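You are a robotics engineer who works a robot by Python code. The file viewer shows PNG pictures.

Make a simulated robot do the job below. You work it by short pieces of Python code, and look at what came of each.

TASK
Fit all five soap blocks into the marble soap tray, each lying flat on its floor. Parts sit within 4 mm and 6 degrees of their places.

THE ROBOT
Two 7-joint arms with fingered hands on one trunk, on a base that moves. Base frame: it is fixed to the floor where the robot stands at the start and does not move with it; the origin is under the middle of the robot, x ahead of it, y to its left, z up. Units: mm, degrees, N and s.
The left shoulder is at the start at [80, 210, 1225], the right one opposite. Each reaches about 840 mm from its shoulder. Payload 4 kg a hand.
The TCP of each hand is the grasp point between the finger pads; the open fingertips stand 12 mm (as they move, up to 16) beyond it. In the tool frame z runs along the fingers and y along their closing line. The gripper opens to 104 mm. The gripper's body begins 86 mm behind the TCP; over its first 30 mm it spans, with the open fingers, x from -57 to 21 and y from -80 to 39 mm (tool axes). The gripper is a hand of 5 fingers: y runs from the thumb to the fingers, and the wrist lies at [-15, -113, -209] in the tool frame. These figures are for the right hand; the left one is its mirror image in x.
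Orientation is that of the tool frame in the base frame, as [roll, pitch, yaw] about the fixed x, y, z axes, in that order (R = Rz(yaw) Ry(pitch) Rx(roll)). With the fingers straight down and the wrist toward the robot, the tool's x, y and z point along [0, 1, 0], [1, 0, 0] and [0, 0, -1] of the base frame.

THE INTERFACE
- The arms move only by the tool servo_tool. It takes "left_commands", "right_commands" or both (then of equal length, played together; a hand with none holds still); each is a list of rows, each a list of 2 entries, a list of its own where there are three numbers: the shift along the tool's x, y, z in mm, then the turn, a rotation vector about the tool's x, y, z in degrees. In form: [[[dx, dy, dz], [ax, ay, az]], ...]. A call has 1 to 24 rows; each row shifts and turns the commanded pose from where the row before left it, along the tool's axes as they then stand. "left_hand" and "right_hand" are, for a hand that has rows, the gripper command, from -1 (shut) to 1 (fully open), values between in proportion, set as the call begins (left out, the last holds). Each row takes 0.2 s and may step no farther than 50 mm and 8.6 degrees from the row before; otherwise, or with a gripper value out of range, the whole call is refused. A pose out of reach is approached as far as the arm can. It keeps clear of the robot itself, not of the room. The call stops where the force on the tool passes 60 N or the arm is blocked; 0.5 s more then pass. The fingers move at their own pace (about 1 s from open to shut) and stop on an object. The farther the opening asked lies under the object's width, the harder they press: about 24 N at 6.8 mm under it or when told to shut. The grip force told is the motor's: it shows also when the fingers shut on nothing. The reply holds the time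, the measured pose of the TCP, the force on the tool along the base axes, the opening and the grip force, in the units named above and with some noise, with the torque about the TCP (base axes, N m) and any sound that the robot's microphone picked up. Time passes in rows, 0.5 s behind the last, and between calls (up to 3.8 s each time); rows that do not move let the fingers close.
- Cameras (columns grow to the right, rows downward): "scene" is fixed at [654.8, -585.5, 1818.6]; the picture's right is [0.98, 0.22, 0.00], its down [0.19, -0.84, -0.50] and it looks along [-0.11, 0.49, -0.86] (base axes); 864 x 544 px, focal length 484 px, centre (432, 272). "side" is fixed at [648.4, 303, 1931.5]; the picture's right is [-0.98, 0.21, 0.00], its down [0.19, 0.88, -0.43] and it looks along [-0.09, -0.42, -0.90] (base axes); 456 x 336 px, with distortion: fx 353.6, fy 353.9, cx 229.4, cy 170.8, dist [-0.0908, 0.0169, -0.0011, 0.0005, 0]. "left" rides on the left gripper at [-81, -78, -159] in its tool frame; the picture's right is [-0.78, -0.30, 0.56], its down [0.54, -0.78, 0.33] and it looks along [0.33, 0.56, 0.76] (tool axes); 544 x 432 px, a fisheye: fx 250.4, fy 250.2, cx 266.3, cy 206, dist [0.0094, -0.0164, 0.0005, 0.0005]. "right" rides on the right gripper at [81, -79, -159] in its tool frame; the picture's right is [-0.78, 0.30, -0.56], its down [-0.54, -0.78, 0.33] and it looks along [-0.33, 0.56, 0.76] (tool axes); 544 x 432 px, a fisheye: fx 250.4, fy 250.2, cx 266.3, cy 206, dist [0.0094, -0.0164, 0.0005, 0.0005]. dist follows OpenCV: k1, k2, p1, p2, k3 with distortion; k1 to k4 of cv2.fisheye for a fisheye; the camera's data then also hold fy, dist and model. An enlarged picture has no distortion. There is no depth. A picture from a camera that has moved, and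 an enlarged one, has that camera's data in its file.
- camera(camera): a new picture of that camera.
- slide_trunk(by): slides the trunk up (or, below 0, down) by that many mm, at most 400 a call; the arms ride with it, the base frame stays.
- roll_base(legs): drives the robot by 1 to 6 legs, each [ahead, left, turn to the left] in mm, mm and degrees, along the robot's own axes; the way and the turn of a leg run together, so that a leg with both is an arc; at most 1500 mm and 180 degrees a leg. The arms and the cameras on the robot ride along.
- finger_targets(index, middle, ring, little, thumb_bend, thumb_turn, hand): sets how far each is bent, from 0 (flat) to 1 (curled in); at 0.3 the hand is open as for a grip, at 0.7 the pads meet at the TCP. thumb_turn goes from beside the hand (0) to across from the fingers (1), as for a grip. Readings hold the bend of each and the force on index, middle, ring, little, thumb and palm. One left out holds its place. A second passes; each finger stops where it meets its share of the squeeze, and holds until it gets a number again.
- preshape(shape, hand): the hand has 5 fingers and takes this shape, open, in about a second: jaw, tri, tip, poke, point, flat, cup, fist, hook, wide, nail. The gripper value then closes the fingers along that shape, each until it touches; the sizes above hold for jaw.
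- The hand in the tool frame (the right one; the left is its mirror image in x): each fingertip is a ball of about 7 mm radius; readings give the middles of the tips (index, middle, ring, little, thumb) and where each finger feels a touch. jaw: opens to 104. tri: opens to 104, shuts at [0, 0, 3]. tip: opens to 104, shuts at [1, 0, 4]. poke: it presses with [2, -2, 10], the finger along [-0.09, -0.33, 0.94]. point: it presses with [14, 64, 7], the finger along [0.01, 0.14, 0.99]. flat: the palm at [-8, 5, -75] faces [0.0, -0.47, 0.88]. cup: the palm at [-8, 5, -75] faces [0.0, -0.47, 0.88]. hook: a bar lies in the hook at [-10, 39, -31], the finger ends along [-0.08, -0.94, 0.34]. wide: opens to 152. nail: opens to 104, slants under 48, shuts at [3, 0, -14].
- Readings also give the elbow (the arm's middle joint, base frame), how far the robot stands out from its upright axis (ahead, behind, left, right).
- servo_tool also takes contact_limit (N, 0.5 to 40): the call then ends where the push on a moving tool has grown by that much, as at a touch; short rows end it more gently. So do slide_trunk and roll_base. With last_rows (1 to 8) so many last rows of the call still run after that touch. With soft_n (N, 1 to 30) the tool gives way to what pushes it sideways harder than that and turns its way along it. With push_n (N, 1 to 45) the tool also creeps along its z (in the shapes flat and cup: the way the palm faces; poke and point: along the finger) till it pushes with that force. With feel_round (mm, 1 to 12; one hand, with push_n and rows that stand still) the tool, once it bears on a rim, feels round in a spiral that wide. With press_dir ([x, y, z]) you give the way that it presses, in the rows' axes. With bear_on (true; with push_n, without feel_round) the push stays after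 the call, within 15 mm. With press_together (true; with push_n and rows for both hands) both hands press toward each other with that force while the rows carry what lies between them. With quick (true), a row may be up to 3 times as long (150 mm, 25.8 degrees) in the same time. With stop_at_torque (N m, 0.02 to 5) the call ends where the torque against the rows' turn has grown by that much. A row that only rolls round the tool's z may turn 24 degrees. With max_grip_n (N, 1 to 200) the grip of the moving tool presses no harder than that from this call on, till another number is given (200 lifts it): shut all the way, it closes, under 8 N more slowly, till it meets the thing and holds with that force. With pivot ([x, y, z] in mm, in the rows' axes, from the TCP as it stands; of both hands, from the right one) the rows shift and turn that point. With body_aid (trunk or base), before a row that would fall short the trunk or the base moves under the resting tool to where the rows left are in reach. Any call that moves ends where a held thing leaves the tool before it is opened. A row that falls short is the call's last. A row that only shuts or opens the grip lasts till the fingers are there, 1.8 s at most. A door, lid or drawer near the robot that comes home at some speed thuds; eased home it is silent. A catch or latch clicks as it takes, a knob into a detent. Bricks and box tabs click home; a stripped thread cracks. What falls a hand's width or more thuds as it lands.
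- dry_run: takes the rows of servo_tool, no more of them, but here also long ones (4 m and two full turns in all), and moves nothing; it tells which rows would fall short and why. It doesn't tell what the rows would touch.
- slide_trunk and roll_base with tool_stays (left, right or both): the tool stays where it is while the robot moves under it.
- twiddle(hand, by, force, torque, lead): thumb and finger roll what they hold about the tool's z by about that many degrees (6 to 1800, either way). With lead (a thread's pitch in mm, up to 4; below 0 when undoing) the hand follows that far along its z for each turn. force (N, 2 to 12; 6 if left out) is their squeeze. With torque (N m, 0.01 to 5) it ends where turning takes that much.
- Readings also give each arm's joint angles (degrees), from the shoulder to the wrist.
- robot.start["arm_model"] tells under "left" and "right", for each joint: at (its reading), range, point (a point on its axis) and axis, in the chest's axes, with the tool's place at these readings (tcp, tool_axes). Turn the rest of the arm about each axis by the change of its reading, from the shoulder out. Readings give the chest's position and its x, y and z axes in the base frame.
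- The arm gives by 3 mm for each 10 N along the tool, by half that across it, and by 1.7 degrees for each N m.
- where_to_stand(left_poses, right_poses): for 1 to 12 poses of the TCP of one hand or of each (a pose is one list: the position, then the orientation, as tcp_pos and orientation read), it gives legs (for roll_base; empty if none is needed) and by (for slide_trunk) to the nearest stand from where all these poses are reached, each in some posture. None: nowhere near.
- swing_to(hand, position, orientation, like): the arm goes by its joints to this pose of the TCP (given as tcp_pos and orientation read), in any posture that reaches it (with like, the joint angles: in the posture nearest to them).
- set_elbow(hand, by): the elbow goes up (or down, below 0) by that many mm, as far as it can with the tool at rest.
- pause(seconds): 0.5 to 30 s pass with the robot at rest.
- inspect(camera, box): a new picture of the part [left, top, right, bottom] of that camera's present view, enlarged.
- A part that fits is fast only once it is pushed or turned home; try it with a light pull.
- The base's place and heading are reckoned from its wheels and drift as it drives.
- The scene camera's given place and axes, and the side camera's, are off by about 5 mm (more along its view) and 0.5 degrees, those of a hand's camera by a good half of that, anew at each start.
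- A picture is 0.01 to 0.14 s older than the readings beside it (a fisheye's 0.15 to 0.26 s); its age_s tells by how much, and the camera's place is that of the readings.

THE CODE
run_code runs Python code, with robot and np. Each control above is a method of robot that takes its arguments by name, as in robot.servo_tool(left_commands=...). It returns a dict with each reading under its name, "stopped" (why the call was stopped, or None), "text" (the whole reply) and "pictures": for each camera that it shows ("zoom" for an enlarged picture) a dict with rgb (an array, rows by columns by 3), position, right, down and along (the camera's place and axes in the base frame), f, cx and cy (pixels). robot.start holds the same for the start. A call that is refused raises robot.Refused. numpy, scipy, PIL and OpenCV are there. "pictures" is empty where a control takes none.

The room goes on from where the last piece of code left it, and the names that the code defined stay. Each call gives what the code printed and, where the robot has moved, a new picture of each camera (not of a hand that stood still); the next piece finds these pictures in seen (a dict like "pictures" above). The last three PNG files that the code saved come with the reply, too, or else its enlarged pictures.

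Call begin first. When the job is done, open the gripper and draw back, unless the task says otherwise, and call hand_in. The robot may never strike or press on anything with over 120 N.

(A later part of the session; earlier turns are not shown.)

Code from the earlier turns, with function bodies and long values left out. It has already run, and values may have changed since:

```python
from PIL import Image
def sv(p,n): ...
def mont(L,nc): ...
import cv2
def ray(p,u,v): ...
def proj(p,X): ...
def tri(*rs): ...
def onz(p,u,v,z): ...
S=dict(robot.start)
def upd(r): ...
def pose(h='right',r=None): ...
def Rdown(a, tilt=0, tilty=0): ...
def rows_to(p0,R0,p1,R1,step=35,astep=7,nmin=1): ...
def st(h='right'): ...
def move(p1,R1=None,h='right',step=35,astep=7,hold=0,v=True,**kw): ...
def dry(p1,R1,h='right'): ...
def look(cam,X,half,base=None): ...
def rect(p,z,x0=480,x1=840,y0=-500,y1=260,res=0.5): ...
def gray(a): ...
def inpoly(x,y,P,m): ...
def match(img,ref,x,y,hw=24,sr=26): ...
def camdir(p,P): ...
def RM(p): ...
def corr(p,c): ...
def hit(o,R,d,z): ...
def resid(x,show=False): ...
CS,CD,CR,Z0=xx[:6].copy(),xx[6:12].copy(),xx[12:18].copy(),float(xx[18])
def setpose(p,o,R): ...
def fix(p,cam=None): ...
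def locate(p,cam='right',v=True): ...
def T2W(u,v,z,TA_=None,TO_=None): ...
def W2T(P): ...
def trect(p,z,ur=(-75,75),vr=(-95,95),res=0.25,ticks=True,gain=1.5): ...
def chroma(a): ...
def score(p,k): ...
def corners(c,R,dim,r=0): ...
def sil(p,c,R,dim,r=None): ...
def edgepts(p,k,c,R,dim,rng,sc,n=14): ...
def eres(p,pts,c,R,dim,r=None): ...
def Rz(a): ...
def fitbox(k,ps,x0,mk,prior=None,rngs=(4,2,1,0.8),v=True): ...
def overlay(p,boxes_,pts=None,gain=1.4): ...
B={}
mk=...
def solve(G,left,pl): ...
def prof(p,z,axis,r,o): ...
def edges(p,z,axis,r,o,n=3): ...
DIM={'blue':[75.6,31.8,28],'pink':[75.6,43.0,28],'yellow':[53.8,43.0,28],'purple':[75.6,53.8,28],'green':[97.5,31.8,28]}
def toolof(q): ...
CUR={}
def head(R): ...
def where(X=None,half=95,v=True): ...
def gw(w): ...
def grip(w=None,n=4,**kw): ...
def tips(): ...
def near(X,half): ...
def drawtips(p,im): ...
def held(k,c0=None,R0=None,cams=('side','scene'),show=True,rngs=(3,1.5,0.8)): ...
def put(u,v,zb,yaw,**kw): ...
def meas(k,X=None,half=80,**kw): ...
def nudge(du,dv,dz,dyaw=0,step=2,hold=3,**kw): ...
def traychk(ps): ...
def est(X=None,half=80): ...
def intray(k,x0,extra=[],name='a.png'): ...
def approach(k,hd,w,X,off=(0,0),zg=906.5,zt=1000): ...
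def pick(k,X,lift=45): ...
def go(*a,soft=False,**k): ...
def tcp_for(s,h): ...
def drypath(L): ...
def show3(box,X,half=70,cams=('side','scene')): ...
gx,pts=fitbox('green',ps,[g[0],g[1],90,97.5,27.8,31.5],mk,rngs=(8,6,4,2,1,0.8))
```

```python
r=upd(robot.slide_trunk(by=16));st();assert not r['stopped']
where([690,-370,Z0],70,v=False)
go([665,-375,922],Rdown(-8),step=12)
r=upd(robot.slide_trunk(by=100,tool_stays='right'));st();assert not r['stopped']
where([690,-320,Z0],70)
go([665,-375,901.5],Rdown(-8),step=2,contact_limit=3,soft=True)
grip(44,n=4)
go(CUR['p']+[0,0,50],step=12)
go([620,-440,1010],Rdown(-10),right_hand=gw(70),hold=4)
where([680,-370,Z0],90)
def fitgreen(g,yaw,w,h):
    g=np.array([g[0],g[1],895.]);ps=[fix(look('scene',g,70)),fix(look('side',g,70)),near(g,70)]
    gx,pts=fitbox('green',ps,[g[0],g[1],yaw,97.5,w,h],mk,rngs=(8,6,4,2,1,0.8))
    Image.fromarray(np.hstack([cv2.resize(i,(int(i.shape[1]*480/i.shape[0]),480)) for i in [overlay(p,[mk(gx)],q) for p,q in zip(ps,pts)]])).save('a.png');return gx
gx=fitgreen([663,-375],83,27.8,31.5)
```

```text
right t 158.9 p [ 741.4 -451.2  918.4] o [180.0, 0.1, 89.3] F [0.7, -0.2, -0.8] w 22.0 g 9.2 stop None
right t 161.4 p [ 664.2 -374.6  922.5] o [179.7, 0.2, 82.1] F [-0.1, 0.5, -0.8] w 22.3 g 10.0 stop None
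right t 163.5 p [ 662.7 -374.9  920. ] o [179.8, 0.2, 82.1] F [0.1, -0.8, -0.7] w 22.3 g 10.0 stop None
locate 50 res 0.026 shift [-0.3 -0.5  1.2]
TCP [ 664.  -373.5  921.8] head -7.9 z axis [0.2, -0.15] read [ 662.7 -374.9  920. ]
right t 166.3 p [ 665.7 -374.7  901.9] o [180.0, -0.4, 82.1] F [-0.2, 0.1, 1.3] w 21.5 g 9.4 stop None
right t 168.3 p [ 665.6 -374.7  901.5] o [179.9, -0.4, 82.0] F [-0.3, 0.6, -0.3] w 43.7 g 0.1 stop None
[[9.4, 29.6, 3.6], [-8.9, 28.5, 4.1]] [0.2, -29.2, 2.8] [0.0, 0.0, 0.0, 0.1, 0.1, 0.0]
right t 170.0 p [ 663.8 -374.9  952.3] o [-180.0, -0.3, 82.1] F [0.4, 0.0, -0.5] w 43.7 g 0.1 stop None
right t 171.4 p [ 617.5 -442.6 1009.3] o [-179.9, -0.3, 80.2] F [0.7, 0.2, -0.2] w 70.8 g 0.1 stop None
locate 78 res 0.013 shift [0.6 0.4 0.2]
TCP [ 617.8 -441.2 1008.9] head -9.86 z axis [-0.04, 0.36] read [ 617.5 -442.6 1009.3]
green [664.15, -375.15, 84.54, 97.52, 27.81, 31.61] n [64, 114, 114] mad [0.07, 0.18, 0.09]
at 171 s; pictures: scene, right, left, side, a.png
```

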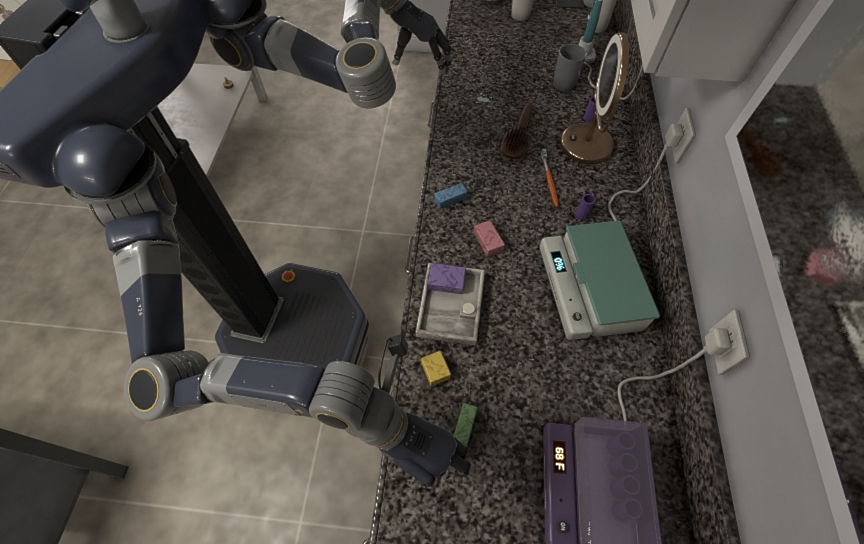

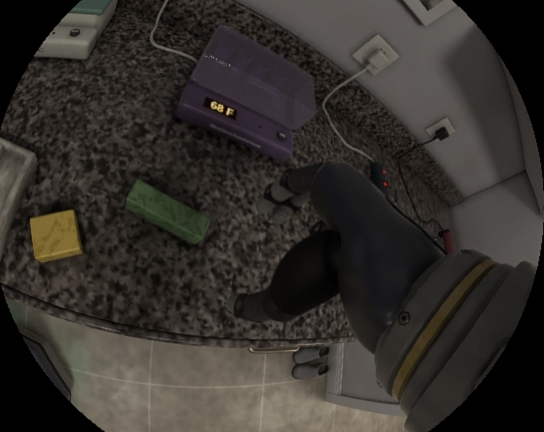

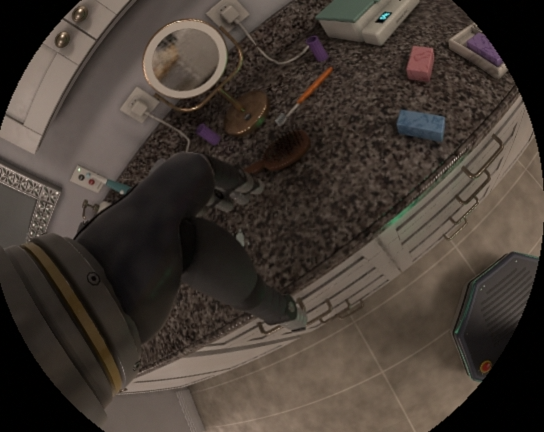

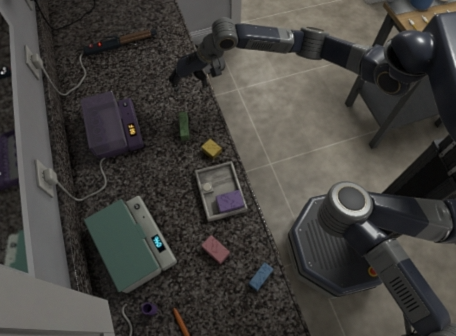

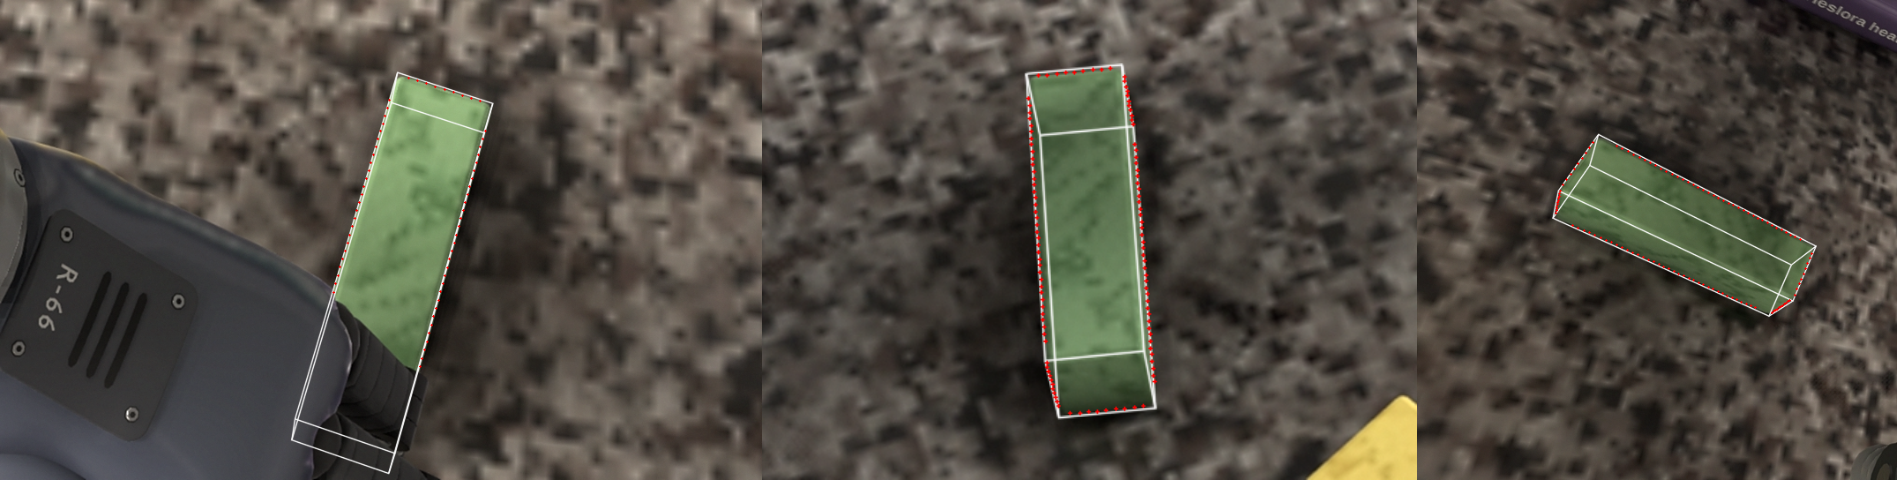

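```python
Rg=Rdown(gx[2]-90);sdir=Rg[:,1];piv=np.array([gx[0],gx[1],Z0])+sdir*13.9
ft=np.array(S['right_fingertips'][:2]).mean(0);print(ft)
def tcp_for(s,h): return piv+sdir*s+[0,0,h]-Rg@np.array([0,ft[1],4])
go(tcp_for(-5,65),Rg,hold=3);where([690,-290,Z0],70)
go(tcp_for(-5,43),Rg,step=6,hold=3);where([690,-290,Z0],70);print((tips()-piv)@sdir,tips()[:,2]-Z0)
go(tcp_for(-5,35),Rg,step=1,contact_limit=2.5,soft=True);where([690,-290,Z0],70);print((tips()-piv)@sdir,tips()[:,2]-Z0,S['right_finger forces'])
r=upd(robot.servo_tool(right_commands=[[[0,0,0],[0,0,0]]]*3+[[[0,1.2,0],[0,0,0]]]*20,push_n=2.5));st();print(S['right_finger forces'])
where([690,-290,Z0],70);print((tips()-piv)@sdir,tips()[:,2]-Z0)
show3([mk(gx)],piv+[0,0,18],60)
```

```text
[-0.2 41.9  4.2]
right t 172.7 p [ 635.  -370.6  949.8] o [-179.9, 0.6, 84.2] F [-0.3, 0.1, -0.2] w 70.9 g 0.2 stop None
locate 56 res 0.017 shift [ 0.7  0.8 -0.5]
TCP [ 633.8 -370.3  949.3] head -5.82 z axis [-0.12, -0.52] read [ 635.  -370.6  949.8]
right t 174.2 p [ 631.3 -374.1  926.9] o [179.9, -0.1, 84.6] F [0.0, 0.1, -0.2] w 70.9 g 0.0 stop None
locate 58 res 0.02 shift [-0.2 -0.5 -0.2]
TCP [ 631.1 -373.3  927.1] head -5.36 z axis [0.11, 0.21] read [ 631.3 -374.1  926.9]
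[ -5.8  -4.4 -91.3] [43.4 43.2 44.1]
!! resync trunk travel left (down, up): [-601.0, 239.0]
robot x, y, heading: [0.2, 0.3, -0.4]
stands out: [701.0, 270.0, 457.0, 497.0]
chest position: [3.7, -1.2, 1225.1]
chest axes: [[1.0, 0.0, -0.0027], [0.0, 1.0, 0.0006], [0.0027, -0.0006, 1.0]]
stopped in row 7 (right hand): the force on the tool changed by as much as was asked; the commanded pose now lies on the row's line, as far along as the tool got
right t 176.2 p [ 631.5 -373.5  924.3] o [179.8, -0.1, 84.6] F [1.3, -0.6, 0.5] w 71.3 g 0.0 stop stopped in row 7 (right hand): the force on the tool changed by as much as was asked; the commanded pose now lies on the row's line, as far along as the tool got
locate 60 res 0.019 shift [-0.3  0.6 -0.4]
TCP [ 630.7 -372.4  923.8] head -5.38 z axis [0.25, 0.13] read [ 631.5 -373.5  924.3]
[ -6.3  -4.9 -91.7] [40.2 40.  40.7] [0.1, 1.0, 0.0, 0.1, 0.0, 0.1]
right t 181.3 p [ 655.  -374.5  912.5] o [179.9, -0.2, 84.7] F [0.3, -0.1, -0.3] w 71.2 g 0.0 stop None
[0.0, 0.0, 0.0, 0.0, 0.0, 0.0]
locate 61 res 0.023 shift [-0.1 -0.1  0.2]
TCP [ 654.3 -373.6  912.8] head -5.33 z axis [0.08, 0.2] read [ 655.  -374.5  912.5]
[ 17.3  17.7 -68.2] [29.1 30.3 29.8]
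at 181 s; pictures: scene, right, side, a.png
```

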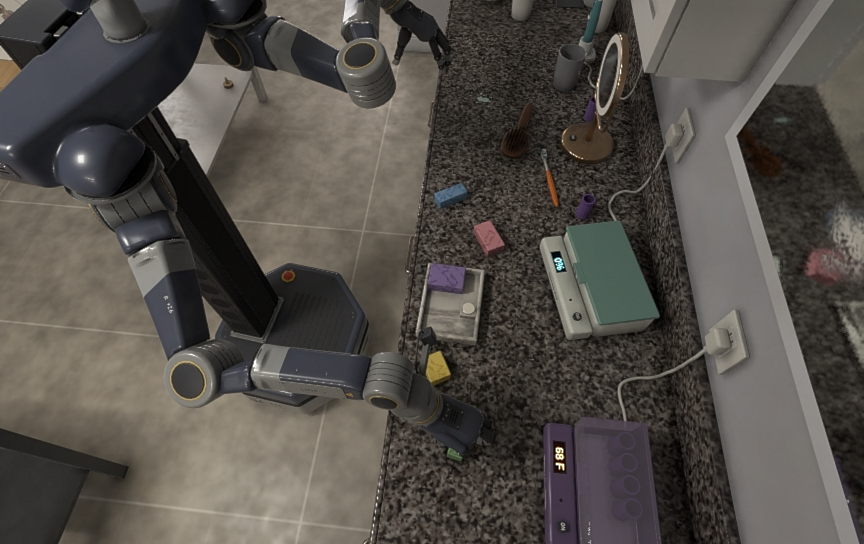

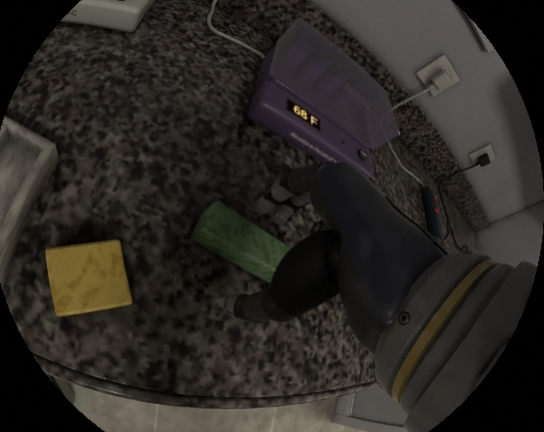

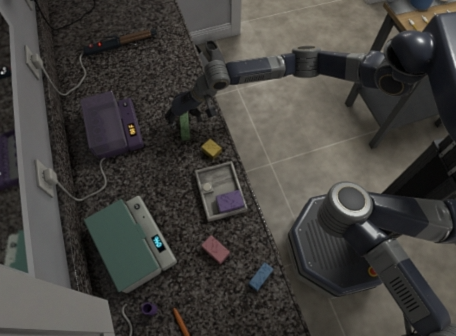

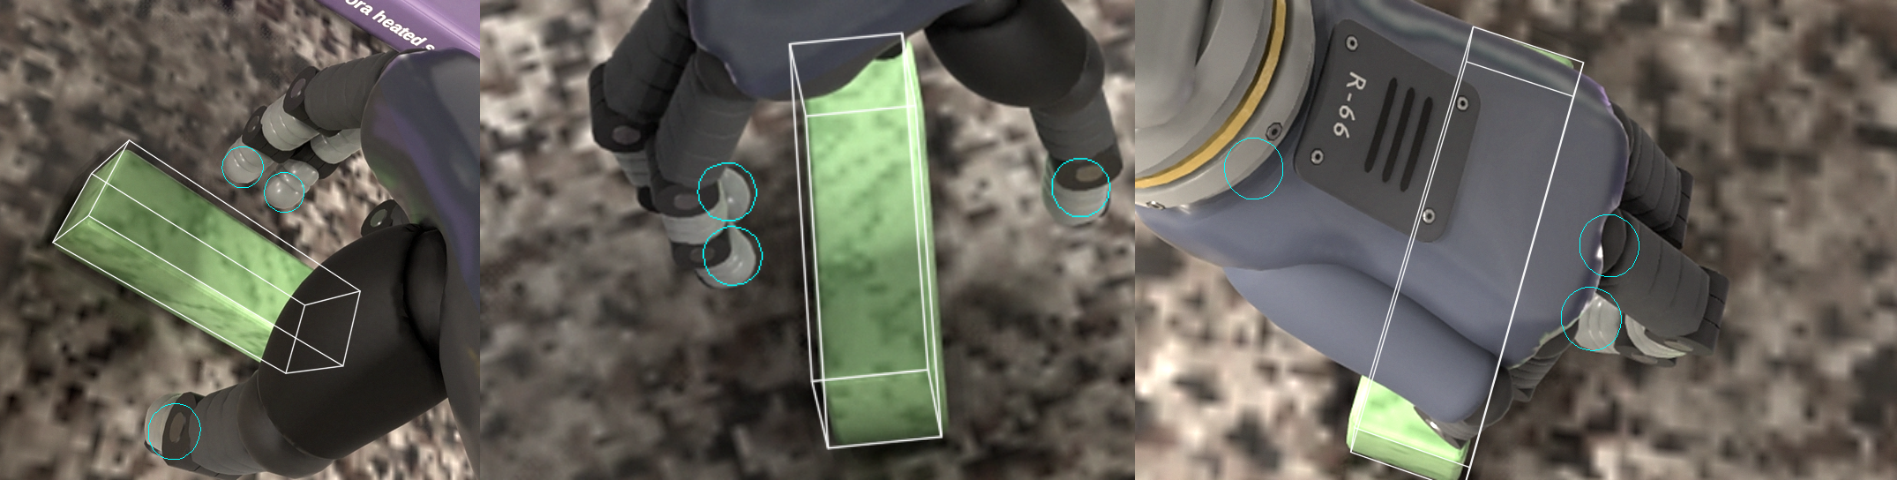

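```python
go(CUR['p']+[0,0,50],step=12)
go([610,-450,1010],Rdown(-10),right_hand=gw(44),hold=4)
where([680,-370,Z0],90)
gx=fitgreen([662,-375],84,27.8,31.5);B['green']=gx.copy()
for t in (52,-52): print(t,Rdown(0,t)[:,1],Rdown(0,t)@np.array([-15,-113,-209]))
T=52 if Rdown(0,52)[2,1]<0 else -52
for P,h in [([620,-390],80),([620,-390],60),([610,-400],45),([600,-400],90)]:
    R2=Rdown(h,T);f=np.array([np.cos(np.radians(h)),np.sin(np.radians(h)),0])
    print(P,h);drypath([([gx[0],gx[1],906],Rdown(gx[2]-90)),([gx[0],gx[1],940],Rdown(gx[2]-90)),([*P,940],Rdown(h/2,T/2)),([*P,940],R2),([*P,903],R2),(np.array([*P,903])+35*f,R2),(np.array([*P,980])+35*f,R2)])
```

```text
right t 182.7 p [ 654.6 -373.7  961.6] o [180.0, -0.3, 84.5] F [0.0, 0.8, 0.6] w 71.3 g 0.1 stop None
right t 184.2 p [ 610.5 -451.7 1009.5] o [-180.0, -0.3, 79.9] F [0.1, -0.9, 0.0] w 44.1 g 0.1 stop None
locate 81 res 0.012 shift [0.3 0.1 0.7]
TCP [ 610.  -451.4 1010. ] head -10.09 z axis [-0.08, 0.25] read [ 610.5 -451.7 1009.5]
green [662.21, -374.82, 84.63, 97.6, 27.85, 31.39] n [90, 112, 112] mad [0.09, 0.19, 0.06]
52 [ 0.6 -0.  -0.8] [ 95.1 -15.  217.7]
-52 [ 0.6 -0.   0.8] [-234.3  -15.    39.6]
[620, -390] 80
[2, 3, 6, 8, 9, 10, 11] every row is in reach
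[620, -390] 60
[2, 3, 5, 7, 8, 9, 10] right hand would fall short: row 7, 8, 9, 10 (row 7: joint 4 at its end (1 is at the shoulder); short by 1.0 mm and 16.0 degrees; no clear posture reaches the last pose from here; it does with the base 100.0 mm ahead and 0.0 to the left; it does with the tool turned by [12.0, -22.0, 17.0] degrees about the base axes; with body_aid the robot looks for a place from which the rows are in reach)
[610, -400] 45
[2, 3, 5, 7, 8, 9, 10] right hand would fall short: row 7, 8, 9, 10 (row 7: joint 4 at its end (1 is at the shoulder); short by 3.0 mm and 15.0 degrees; no clear posture reaches the last pose from here; it does with the base 100.0 mm ahead and 0.0 to the left; it does with the tool turned by [6.0, -24.0, 17.0] degrees about the base axes; with body_aid the robot looks for a place from which the rows are in reach)
[600, -400] 90
[2, 3, 6, 9, 10, 11, 12] every row is in reach
at 184 s; pictures: scene, right, side, a.png
```

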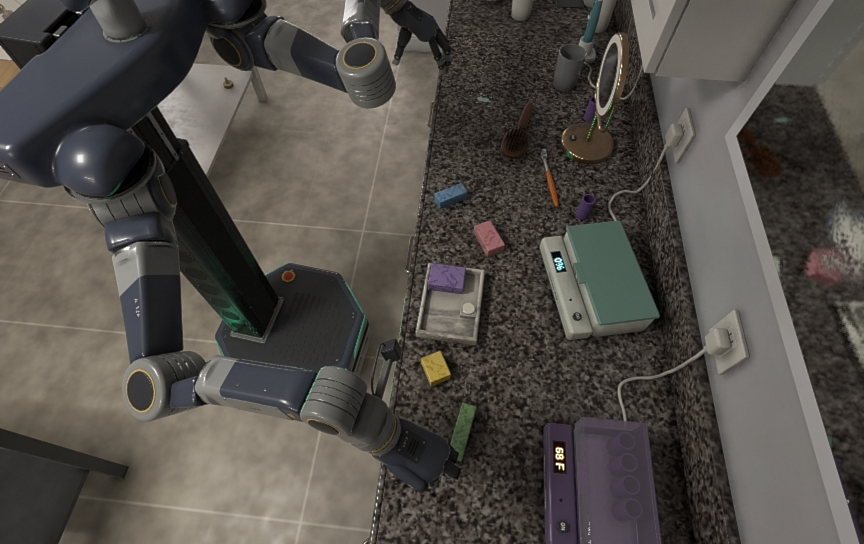

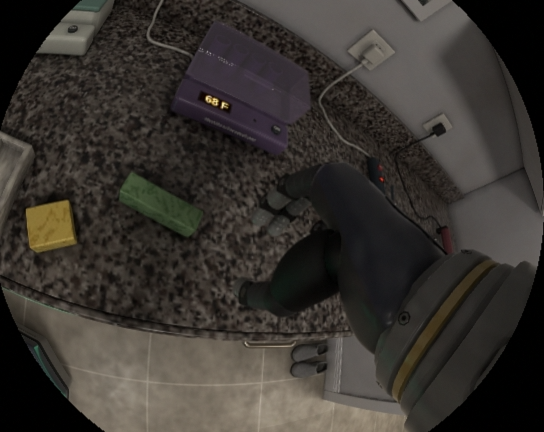

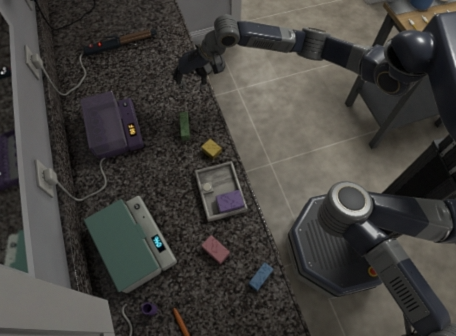

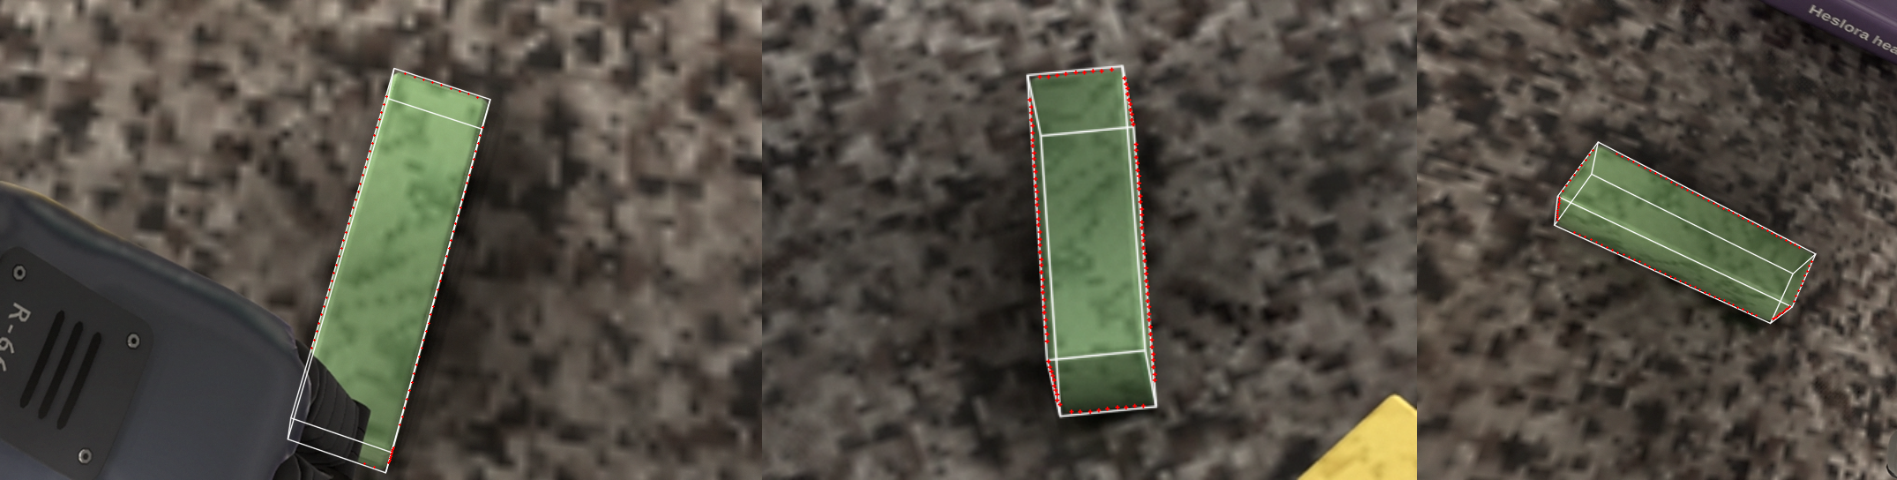

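```python
P,h=[625,-400],85
R2=Rdown(h,T);f=np.array([np.cos(np.radians(h)),np.sin(np.radians(h)),0])
L=[([gx[0],gx[1],906],Rdown(gx[2]-90)),([gx[0],gx[1],940],Rdown(gx[2]-90)),([*P,940],Rdown(h/2,T/2)),([*P,940],R2),([*P,903],R2),(np.array([*P,903])+22*f,R2),(np.array([*P,980])+22*f,R2)]
drypath(L)
drypath([([*P,980],Rdown(h)),([*P,904],Rdown(h))])
drypath([([*P,980],Rdown(h-180)),([*P,904],Rdown(h-180))])
approach('green',gx[2]-90,44,[700,-300,Z0],zg=906,zt=980)
```

```text
[2, 3, 6, 8, 9, 10, 11] every row is in reach
[4, 5] right hand would fall short: row 4, 5 (row 4: joint 4 at its end (1 is at the shoulder); short by 10.0 mm and 16.0 degrees; no clear posture reaches the last pose from here; it does with the base 100.0 mm ahead and 0.0 to the left; it does with the tool turned by [-3.0, -30.0, 0.0] degrees about the base axes; with body_aid the robot looks for a place from which the rows are in reach)
[4, 5] every row is in reach
every row is in reach
right t 185.7 p [ 663.8 -378.   980.3] o [-179.8, 0.3, 84.7] F [0.7, 0.1, 0.2] w 44.1 g 0.1 stop None
right t 186.9 p [ 662.3 -375.3  933.5] o [-179.8, 0.3, 84.7] F [-0.3, -0.1, 0.5] w 44.1 g 0.0 stop None
locate 52 res 0.021 shift [ 0.7 -0.4 -0.6]
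TCP [ 662.3 -375.1  934.1] head -5.31 z axis [-0.12, -0.22] read [ 662.3 -375.3  933.5]
right t 188.6 p [ 663.8 -374.9  907.1] o [-179.8, 0.3, 84.7] F [-1.3, 0.2, 0.2] w 44.1 g 0.0 stop None
locate 51 res 0.017 shift [-0.9  0.1 -0.2]
TCP [ 662.2 -374.3  906.3] head -5.31 z axis [-0.13, -0.24] read [ 663.8 -374.9  907.1]
[[ 691.7 -367.6  902.1]
 [ 690.8 -386.   901.7]
 [ 632.5 -371.7  903.3]] want [ 662.2 -374.8    0. ]
at 189 s; pictures: scene, right, side, a.png
```

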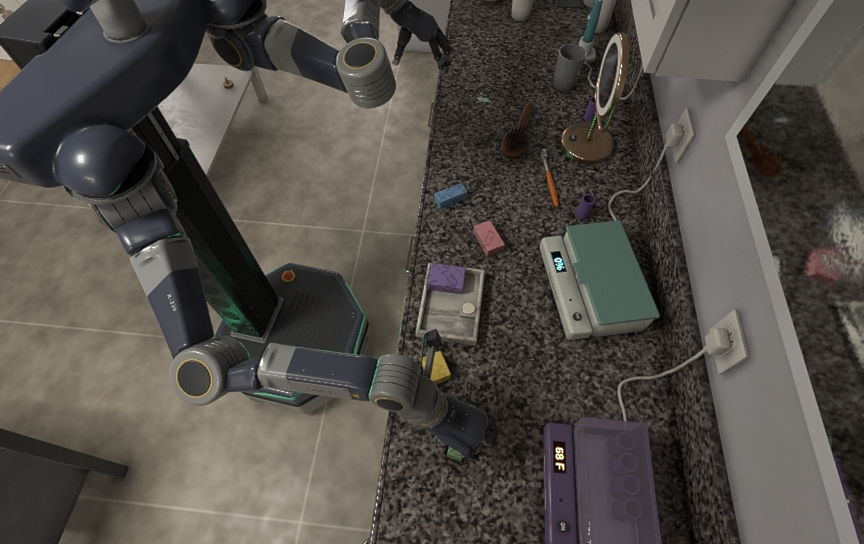

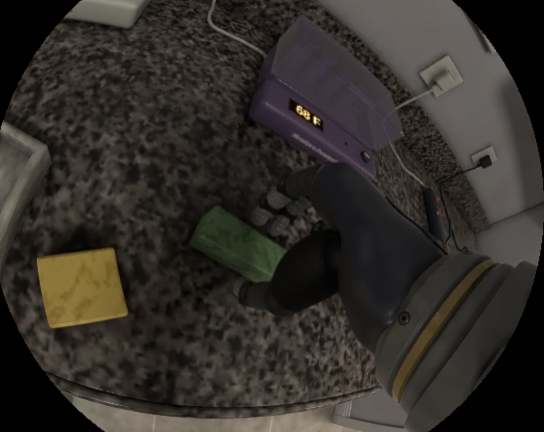

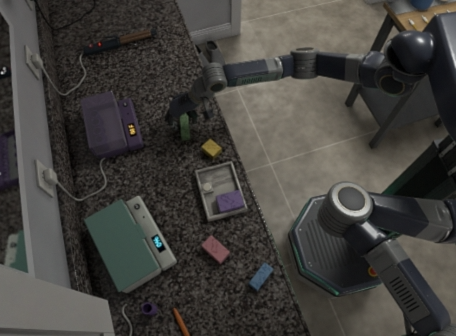

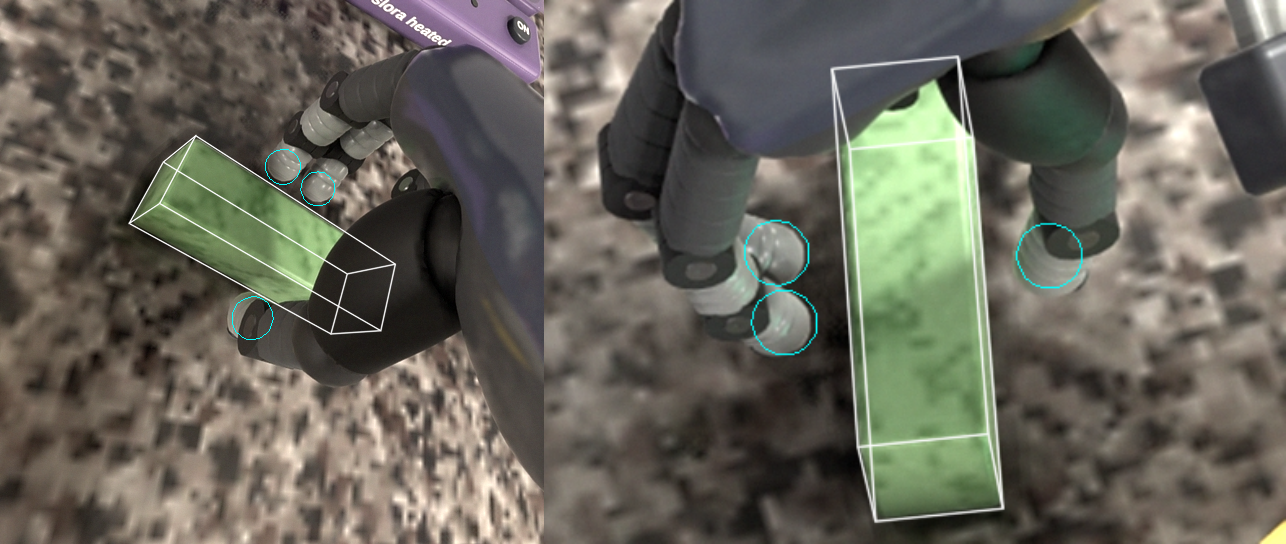

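```python
grip(None,n=6,max_grip_n=10);print(S['right_touch'])
go(CUR['p']+[0,0,26],step=6,hold=2)
go([*P,935],Rdown(h/2,T/2),step=15,astep=5)
go([*P,925],R2,step=15,astep=5,hold=3)
where([660,-440,Z0],80);print(S['right_touch'],tips(),S['right_elbow'])
c0=CUR['p']+CUR['R']@np.array([0,-2,10.8]);R0=CUR['R']@Rdown(0).T@Rz(90)
DIM['green']=[97.5,27.8,31.5]
c,R=held('green',c0,R0,rngs=(5,3,1.5,1,0.8));print('lowest',corners(c,R,DIM['green'],2)[:,2].min()-2-Z0,'tilt',np.degrees(np.arccos(R[2,2])))
DIM['green']=[97.5,31.6,27.8]
```

```text
right t 191.3 p [ 663.9 -374.9  907.3] o [-179.8, 0.3, 84.7] F [0.6, 0.4, -0.1] w 25.6 g 10.1 stop None
[[8.4, 19.2, 3.5], [-9.2, 18.9, 3.5]] [0.2, -18.7, 1.4] [4.1, 4.0, 0.1, 0.0, 8.2, 0.0]
[[7.8, 13.5, 4.3], [-9.0, 13.4, 3.7], None, None, [-0.3, -14.4, 3.7]]
right t 192.8 p [ 663.1 -375.6  932.7] o [-179.9, 0.3, 84.7] F [1.2, -0.5, -2.0] w 25.6 g 10.2 stop None
right t 195.5 p [ 625.1 -400.3  933.8] o [-154.3, -0.5, 132.3] F [-0.3, -0.5, -0.4] w 25.6 g 9.8 stop None
right t 198.4 p [ 626.3 -400.1  925.2] o [-128.0, 0.1, 174.9] F [-0.1, 0.2, -1.4] w 25.1 g 9.7 stop None
locate: few 1
TCP [ 627.7 -399.4  926.4] head 84.69 z axis [-3.94, -44.9] read [ 626.3 -400.1  925.2]
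[[9.4, 14.1, 4.2], [-8.9, 13.6, 3.2], None, None, [-0.1, -13.8, 3.0]] [[ 619.3 -390.8  909.4]
 [ 637.3 -391.8  910. ]
 [ 626.4 -413.9  940.4]] [347.0, -335.5, 1162.5]
green [0.09, 1.29, -2.97, -0.67, -0.45, 0.66] n [67, 40, 104] mad [0.12, 0.11, 0.03]
BLOCK uv [16.35, -292.71] bottom z 904.3 rpy [52.51, 0.65, 171.48] in tool [ 0.   1.1 11.6]
lowest 18.25358640420916 tilt 52.51164518918156
at 198 s; pictures: scene, right, side, a.png
```

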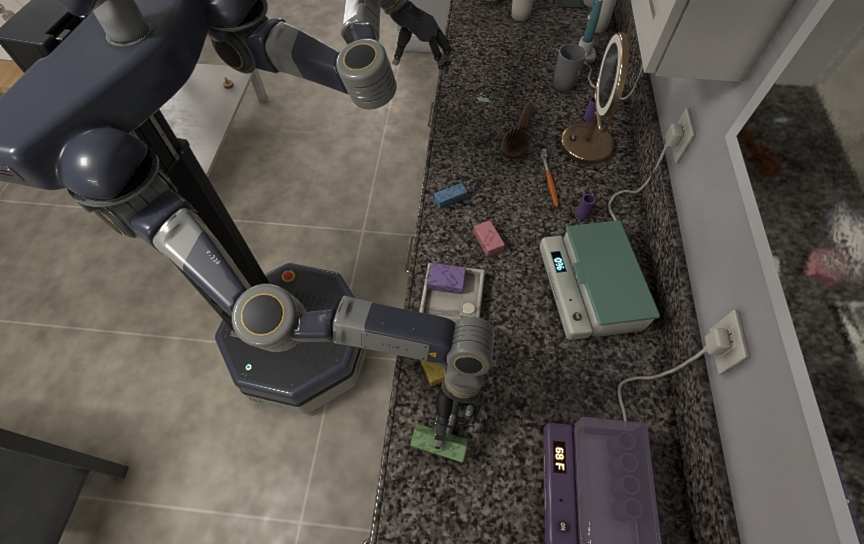

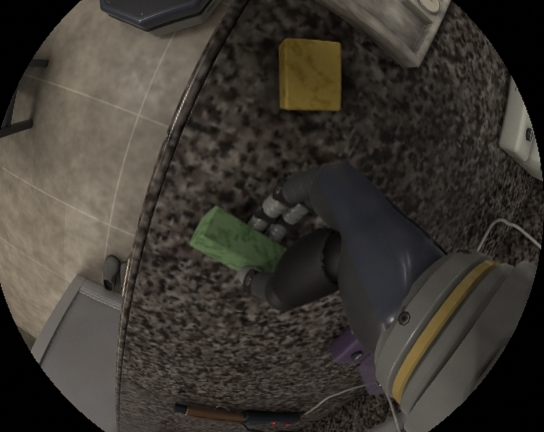

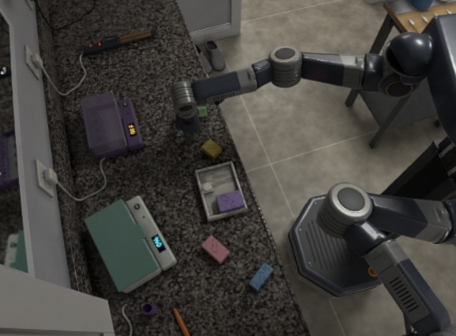

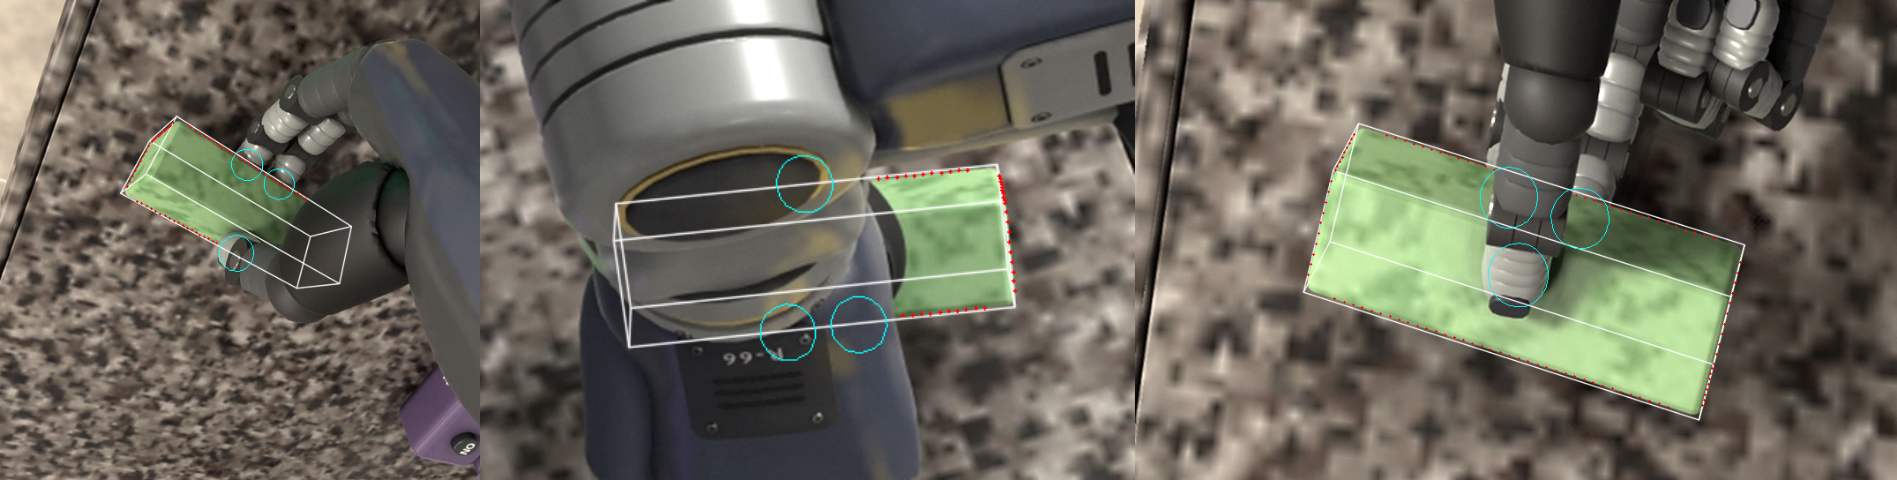

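```python
go(CUR['p']+[0,0,-19.5],step=1.5,contact_limit=3,soft=True);print(S['right_bend'],S['right_touch'])
bd=S['right_bend']
r=upd(robot.finger_targets(hand='right',thumb_bend=bd[4]-0.2,index=bd[0],middle=bd[1]));st();print(r['right_fingertips'],r['right_finger forces'],r.get('right_touch'))
i1=look('scene',[625,-400,895],60)['rgb']
go(CUR['p']+f*22+[0,0,1.5],step=2,contact_limit=5,soft=True);print(S['right_finger forces'])
i2=look('scene',[625,-400,895],60)['rgb']
Image.fromarray(np.hstack([i1,i2])).save('a.png')
```

```text
!! resync runk travel left (down, up): [-596.0, 244.0]
robot x, y, heading: [0.2, 0.3, -0.4]
stands out: [695.0, 270.0, 457.0, 426.0]
chest position: [4.3, -0.3, 1220.6]
chest axes: [[1.0, 0.0, -0.0032], [0.0, 1.0, 0.0003], [0.0032, -0.0003, 1.0]]
stopped in row 13 (right hand): the force on the tool changed by as much as was asked; the commanded pose now lies on the row's line, as far along as the tool got
right t 201.5 p [ 625.4 -398.4  909.4] o [-128.2, 0.2, 174.8] F [0.0, -0.6, 1.5] w 24.5 g 9.8 stop stopped in row 13 (right hand): the force on the tool changed by as much as was asked; the commanded pose now lies on the row's line, as far along as the tool got
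[0.62, 0.62, 1.0, 1.0, 0.6, 1.0] [[8.7, 12.5, 3.7], [-8.8, 13.6, 2.1], None, None, [0.1, -14.7, 2.9]]
right t 202.7 p [ 625.3 -398.2  909.1] o [-128.1, 0.2, 175.0] F [-0.1, -0.2, -0.1] w 47.8 g 0.0 stop None
[[6.1, 17.4, 3.9], [-10.6, 17.0, 4.0], [-25.0, -4.0, -65.5], [-36.0, -5.3, -71.0], [-4.4, -45.7, 1.6]] [0.0, 0.1, 0.0, 0.0, 0.1, 0.0] None
right t 205.8 p [ 627.8 -378.5  911.3] o [-128.1, 0.1, 174.9] F [-0.4, 0.2, 0.4] w 49.1 g 0.1 stop None
[0.0, 0.1, 0.1, 0.1, 0.0, 0.1]
at 206 s; pictures: scene, right, side, a.png
```

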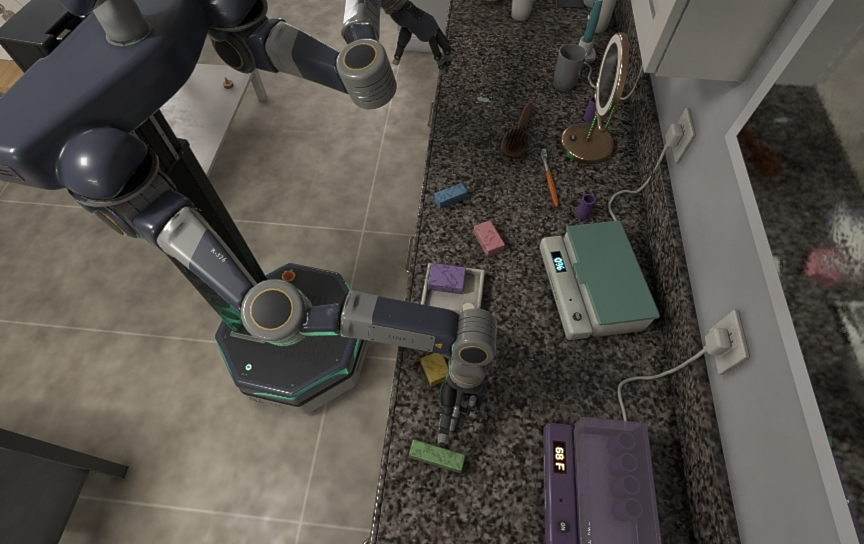

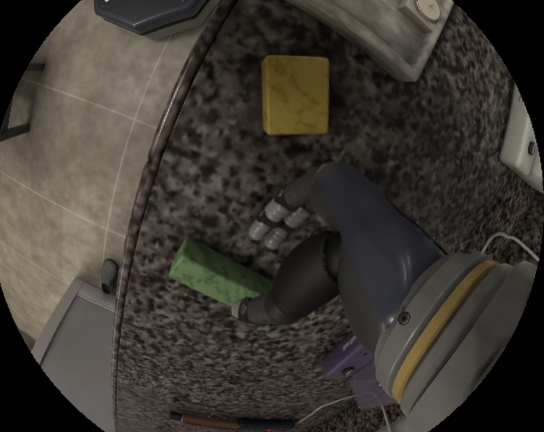

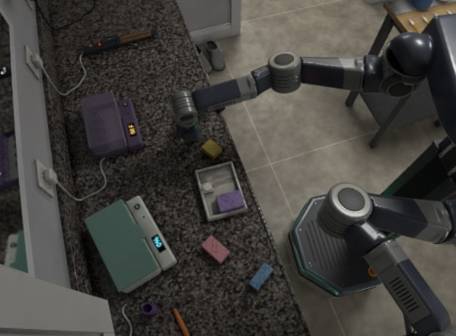

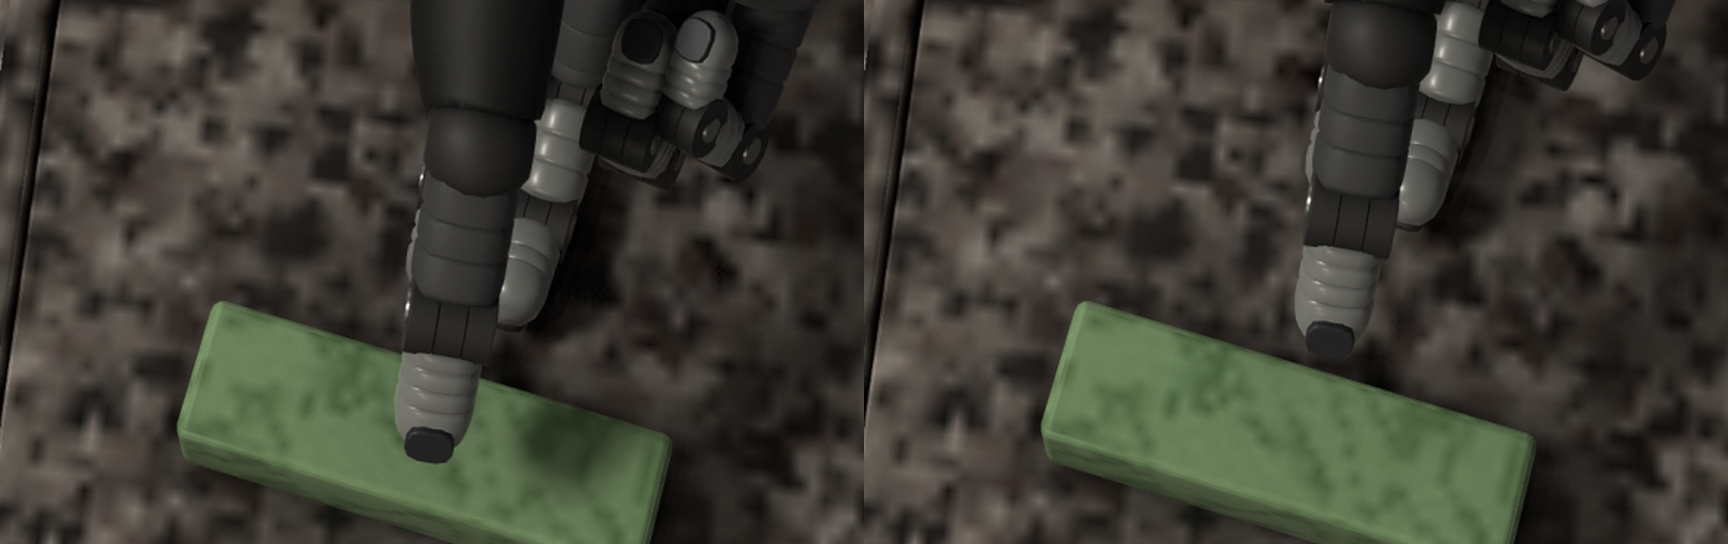

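```python
go(CUR['p']+[0,0,80],step=12)
go([620,-330,1020],Rdown(30,20),step=20,astep=6)
upd(robot.preshape(shape='tri',hand='right'))
go([640,-320,1020],Rdown(-30),step=20,astep=6,right_hand=gw(48),hold=3)
where([690,-320,Z0],90)
sc=robot.camera(camera='scene')['pictures']['scene']
g=onz(fix(sc,'scene'),437,455,907);print(g)
gx=fitgreen(g,-5,30,30)
```

```text
right t 208.0 p [ 627.2 -376.6  991.7] o [-128.1, 0.2, 175.0] F [0.5, 0.0, -0.6] w 49.1 g 0.0 stop None
right t 210.8 p [ 619.4 -331.8 1020.1] o [-159.8, -0.3, 119.9] F [0.9, 0.0, 0.5] w 49.1 g 0.2 stop None
right t 214.6 p [ 639.5 -323.5 1021.4] o [179.8, 0.0, 60.0] F [0.2, 0.7, -0.2] w 48.6 g 0.0 stop None
locate 105 res 0.011 shift [ 0.4  0.  -0.3]
TCP [ 639.6 -321.1 1020.7] head -29.92 z axis [0.22, -0.05] read [ 639.5 -323.5 1021.4]
[ 626.5 -427.3  907. ]
green [626.62, -427.69, -3.42, 97.41, 27.76, 31.55] n [114, 45, 48] mad [0.03, 0.05, 0.1]
at 215 s; pictures: scene, right, side, a.png
```

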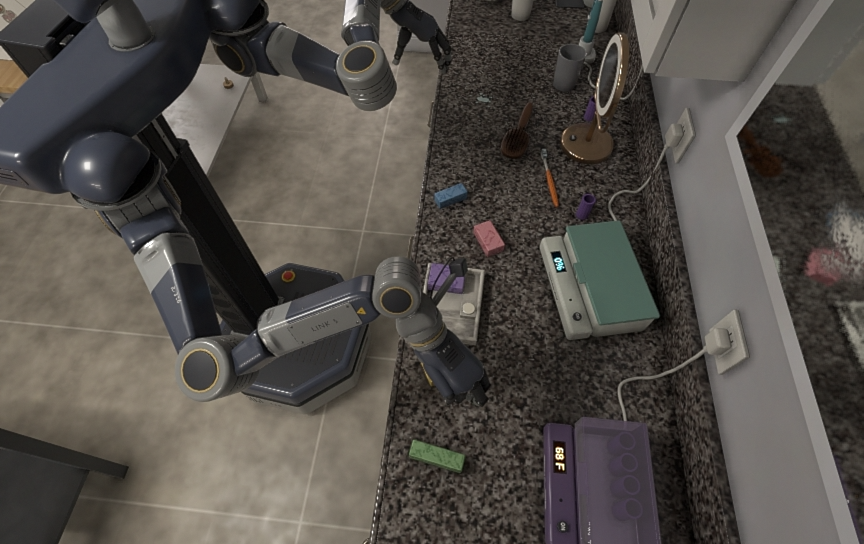

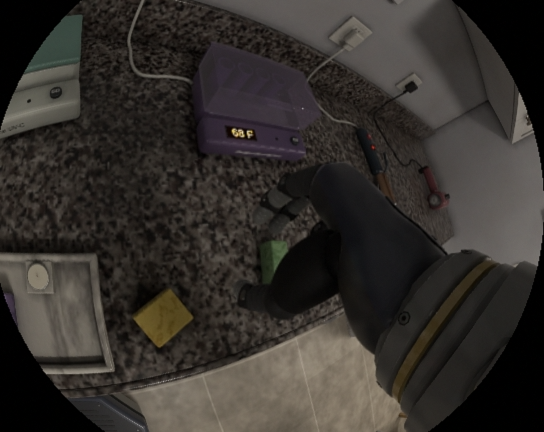

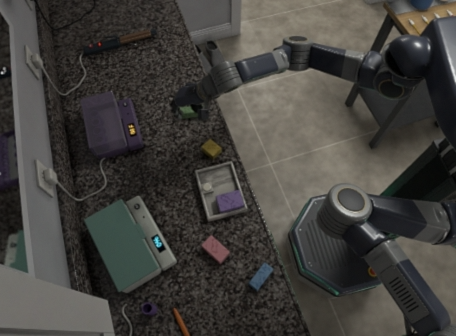

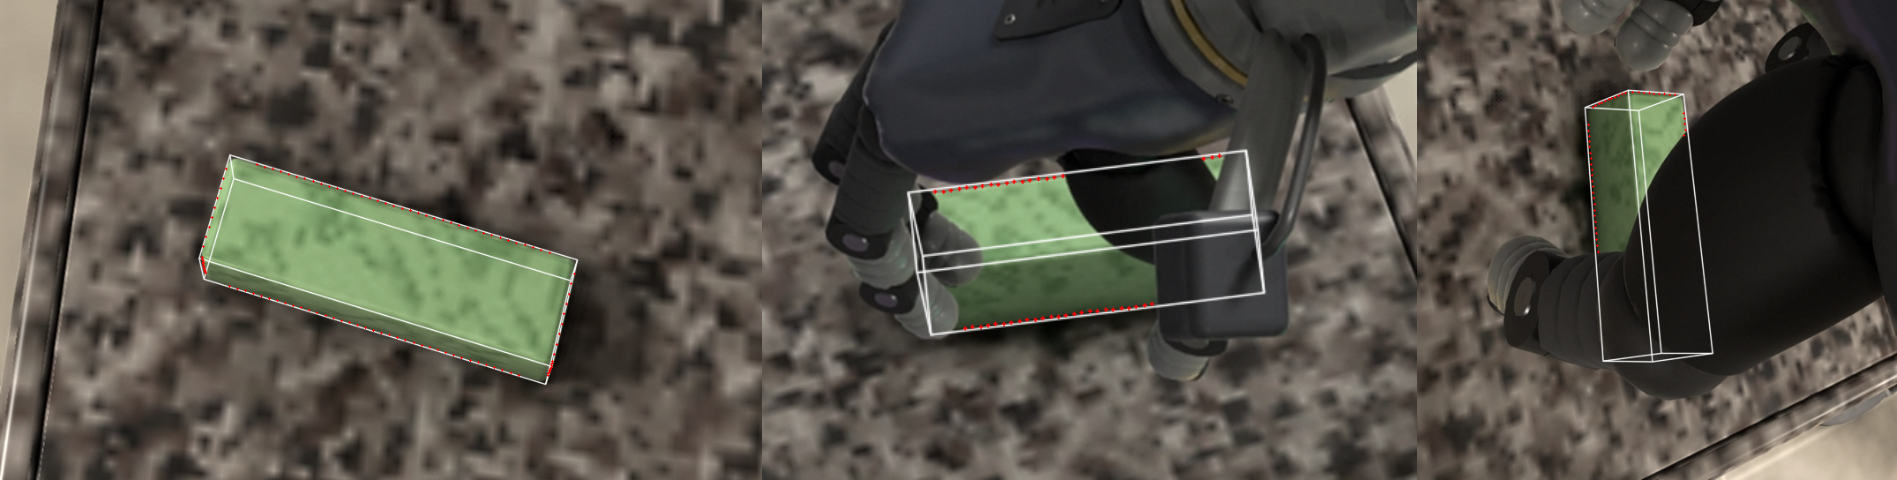

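```python
B['green']=gx.copy();h0=gx[2]-90
Q=[615,-368]
drypath([([gx[0],gx[1],980],Rdown(h0)),([gx[0],gx[1],903],Rdown(h0)),([gx[0],gx[1],925],Rdown(h0)),([*Q,925],Rdown(-116)),([*Q,902],Rdown(-116)),([*Q,970],Rdown(-116)),([*Q,970],Rdown(-26)),([*Q,970],Rdown(62)),([*Q,906],Rdown(62))])
```

```text
[3, 4, 5, 6, 7, 8, 12, 16, 17] every row is in reach
at 215 s; pictures: scene, side
```

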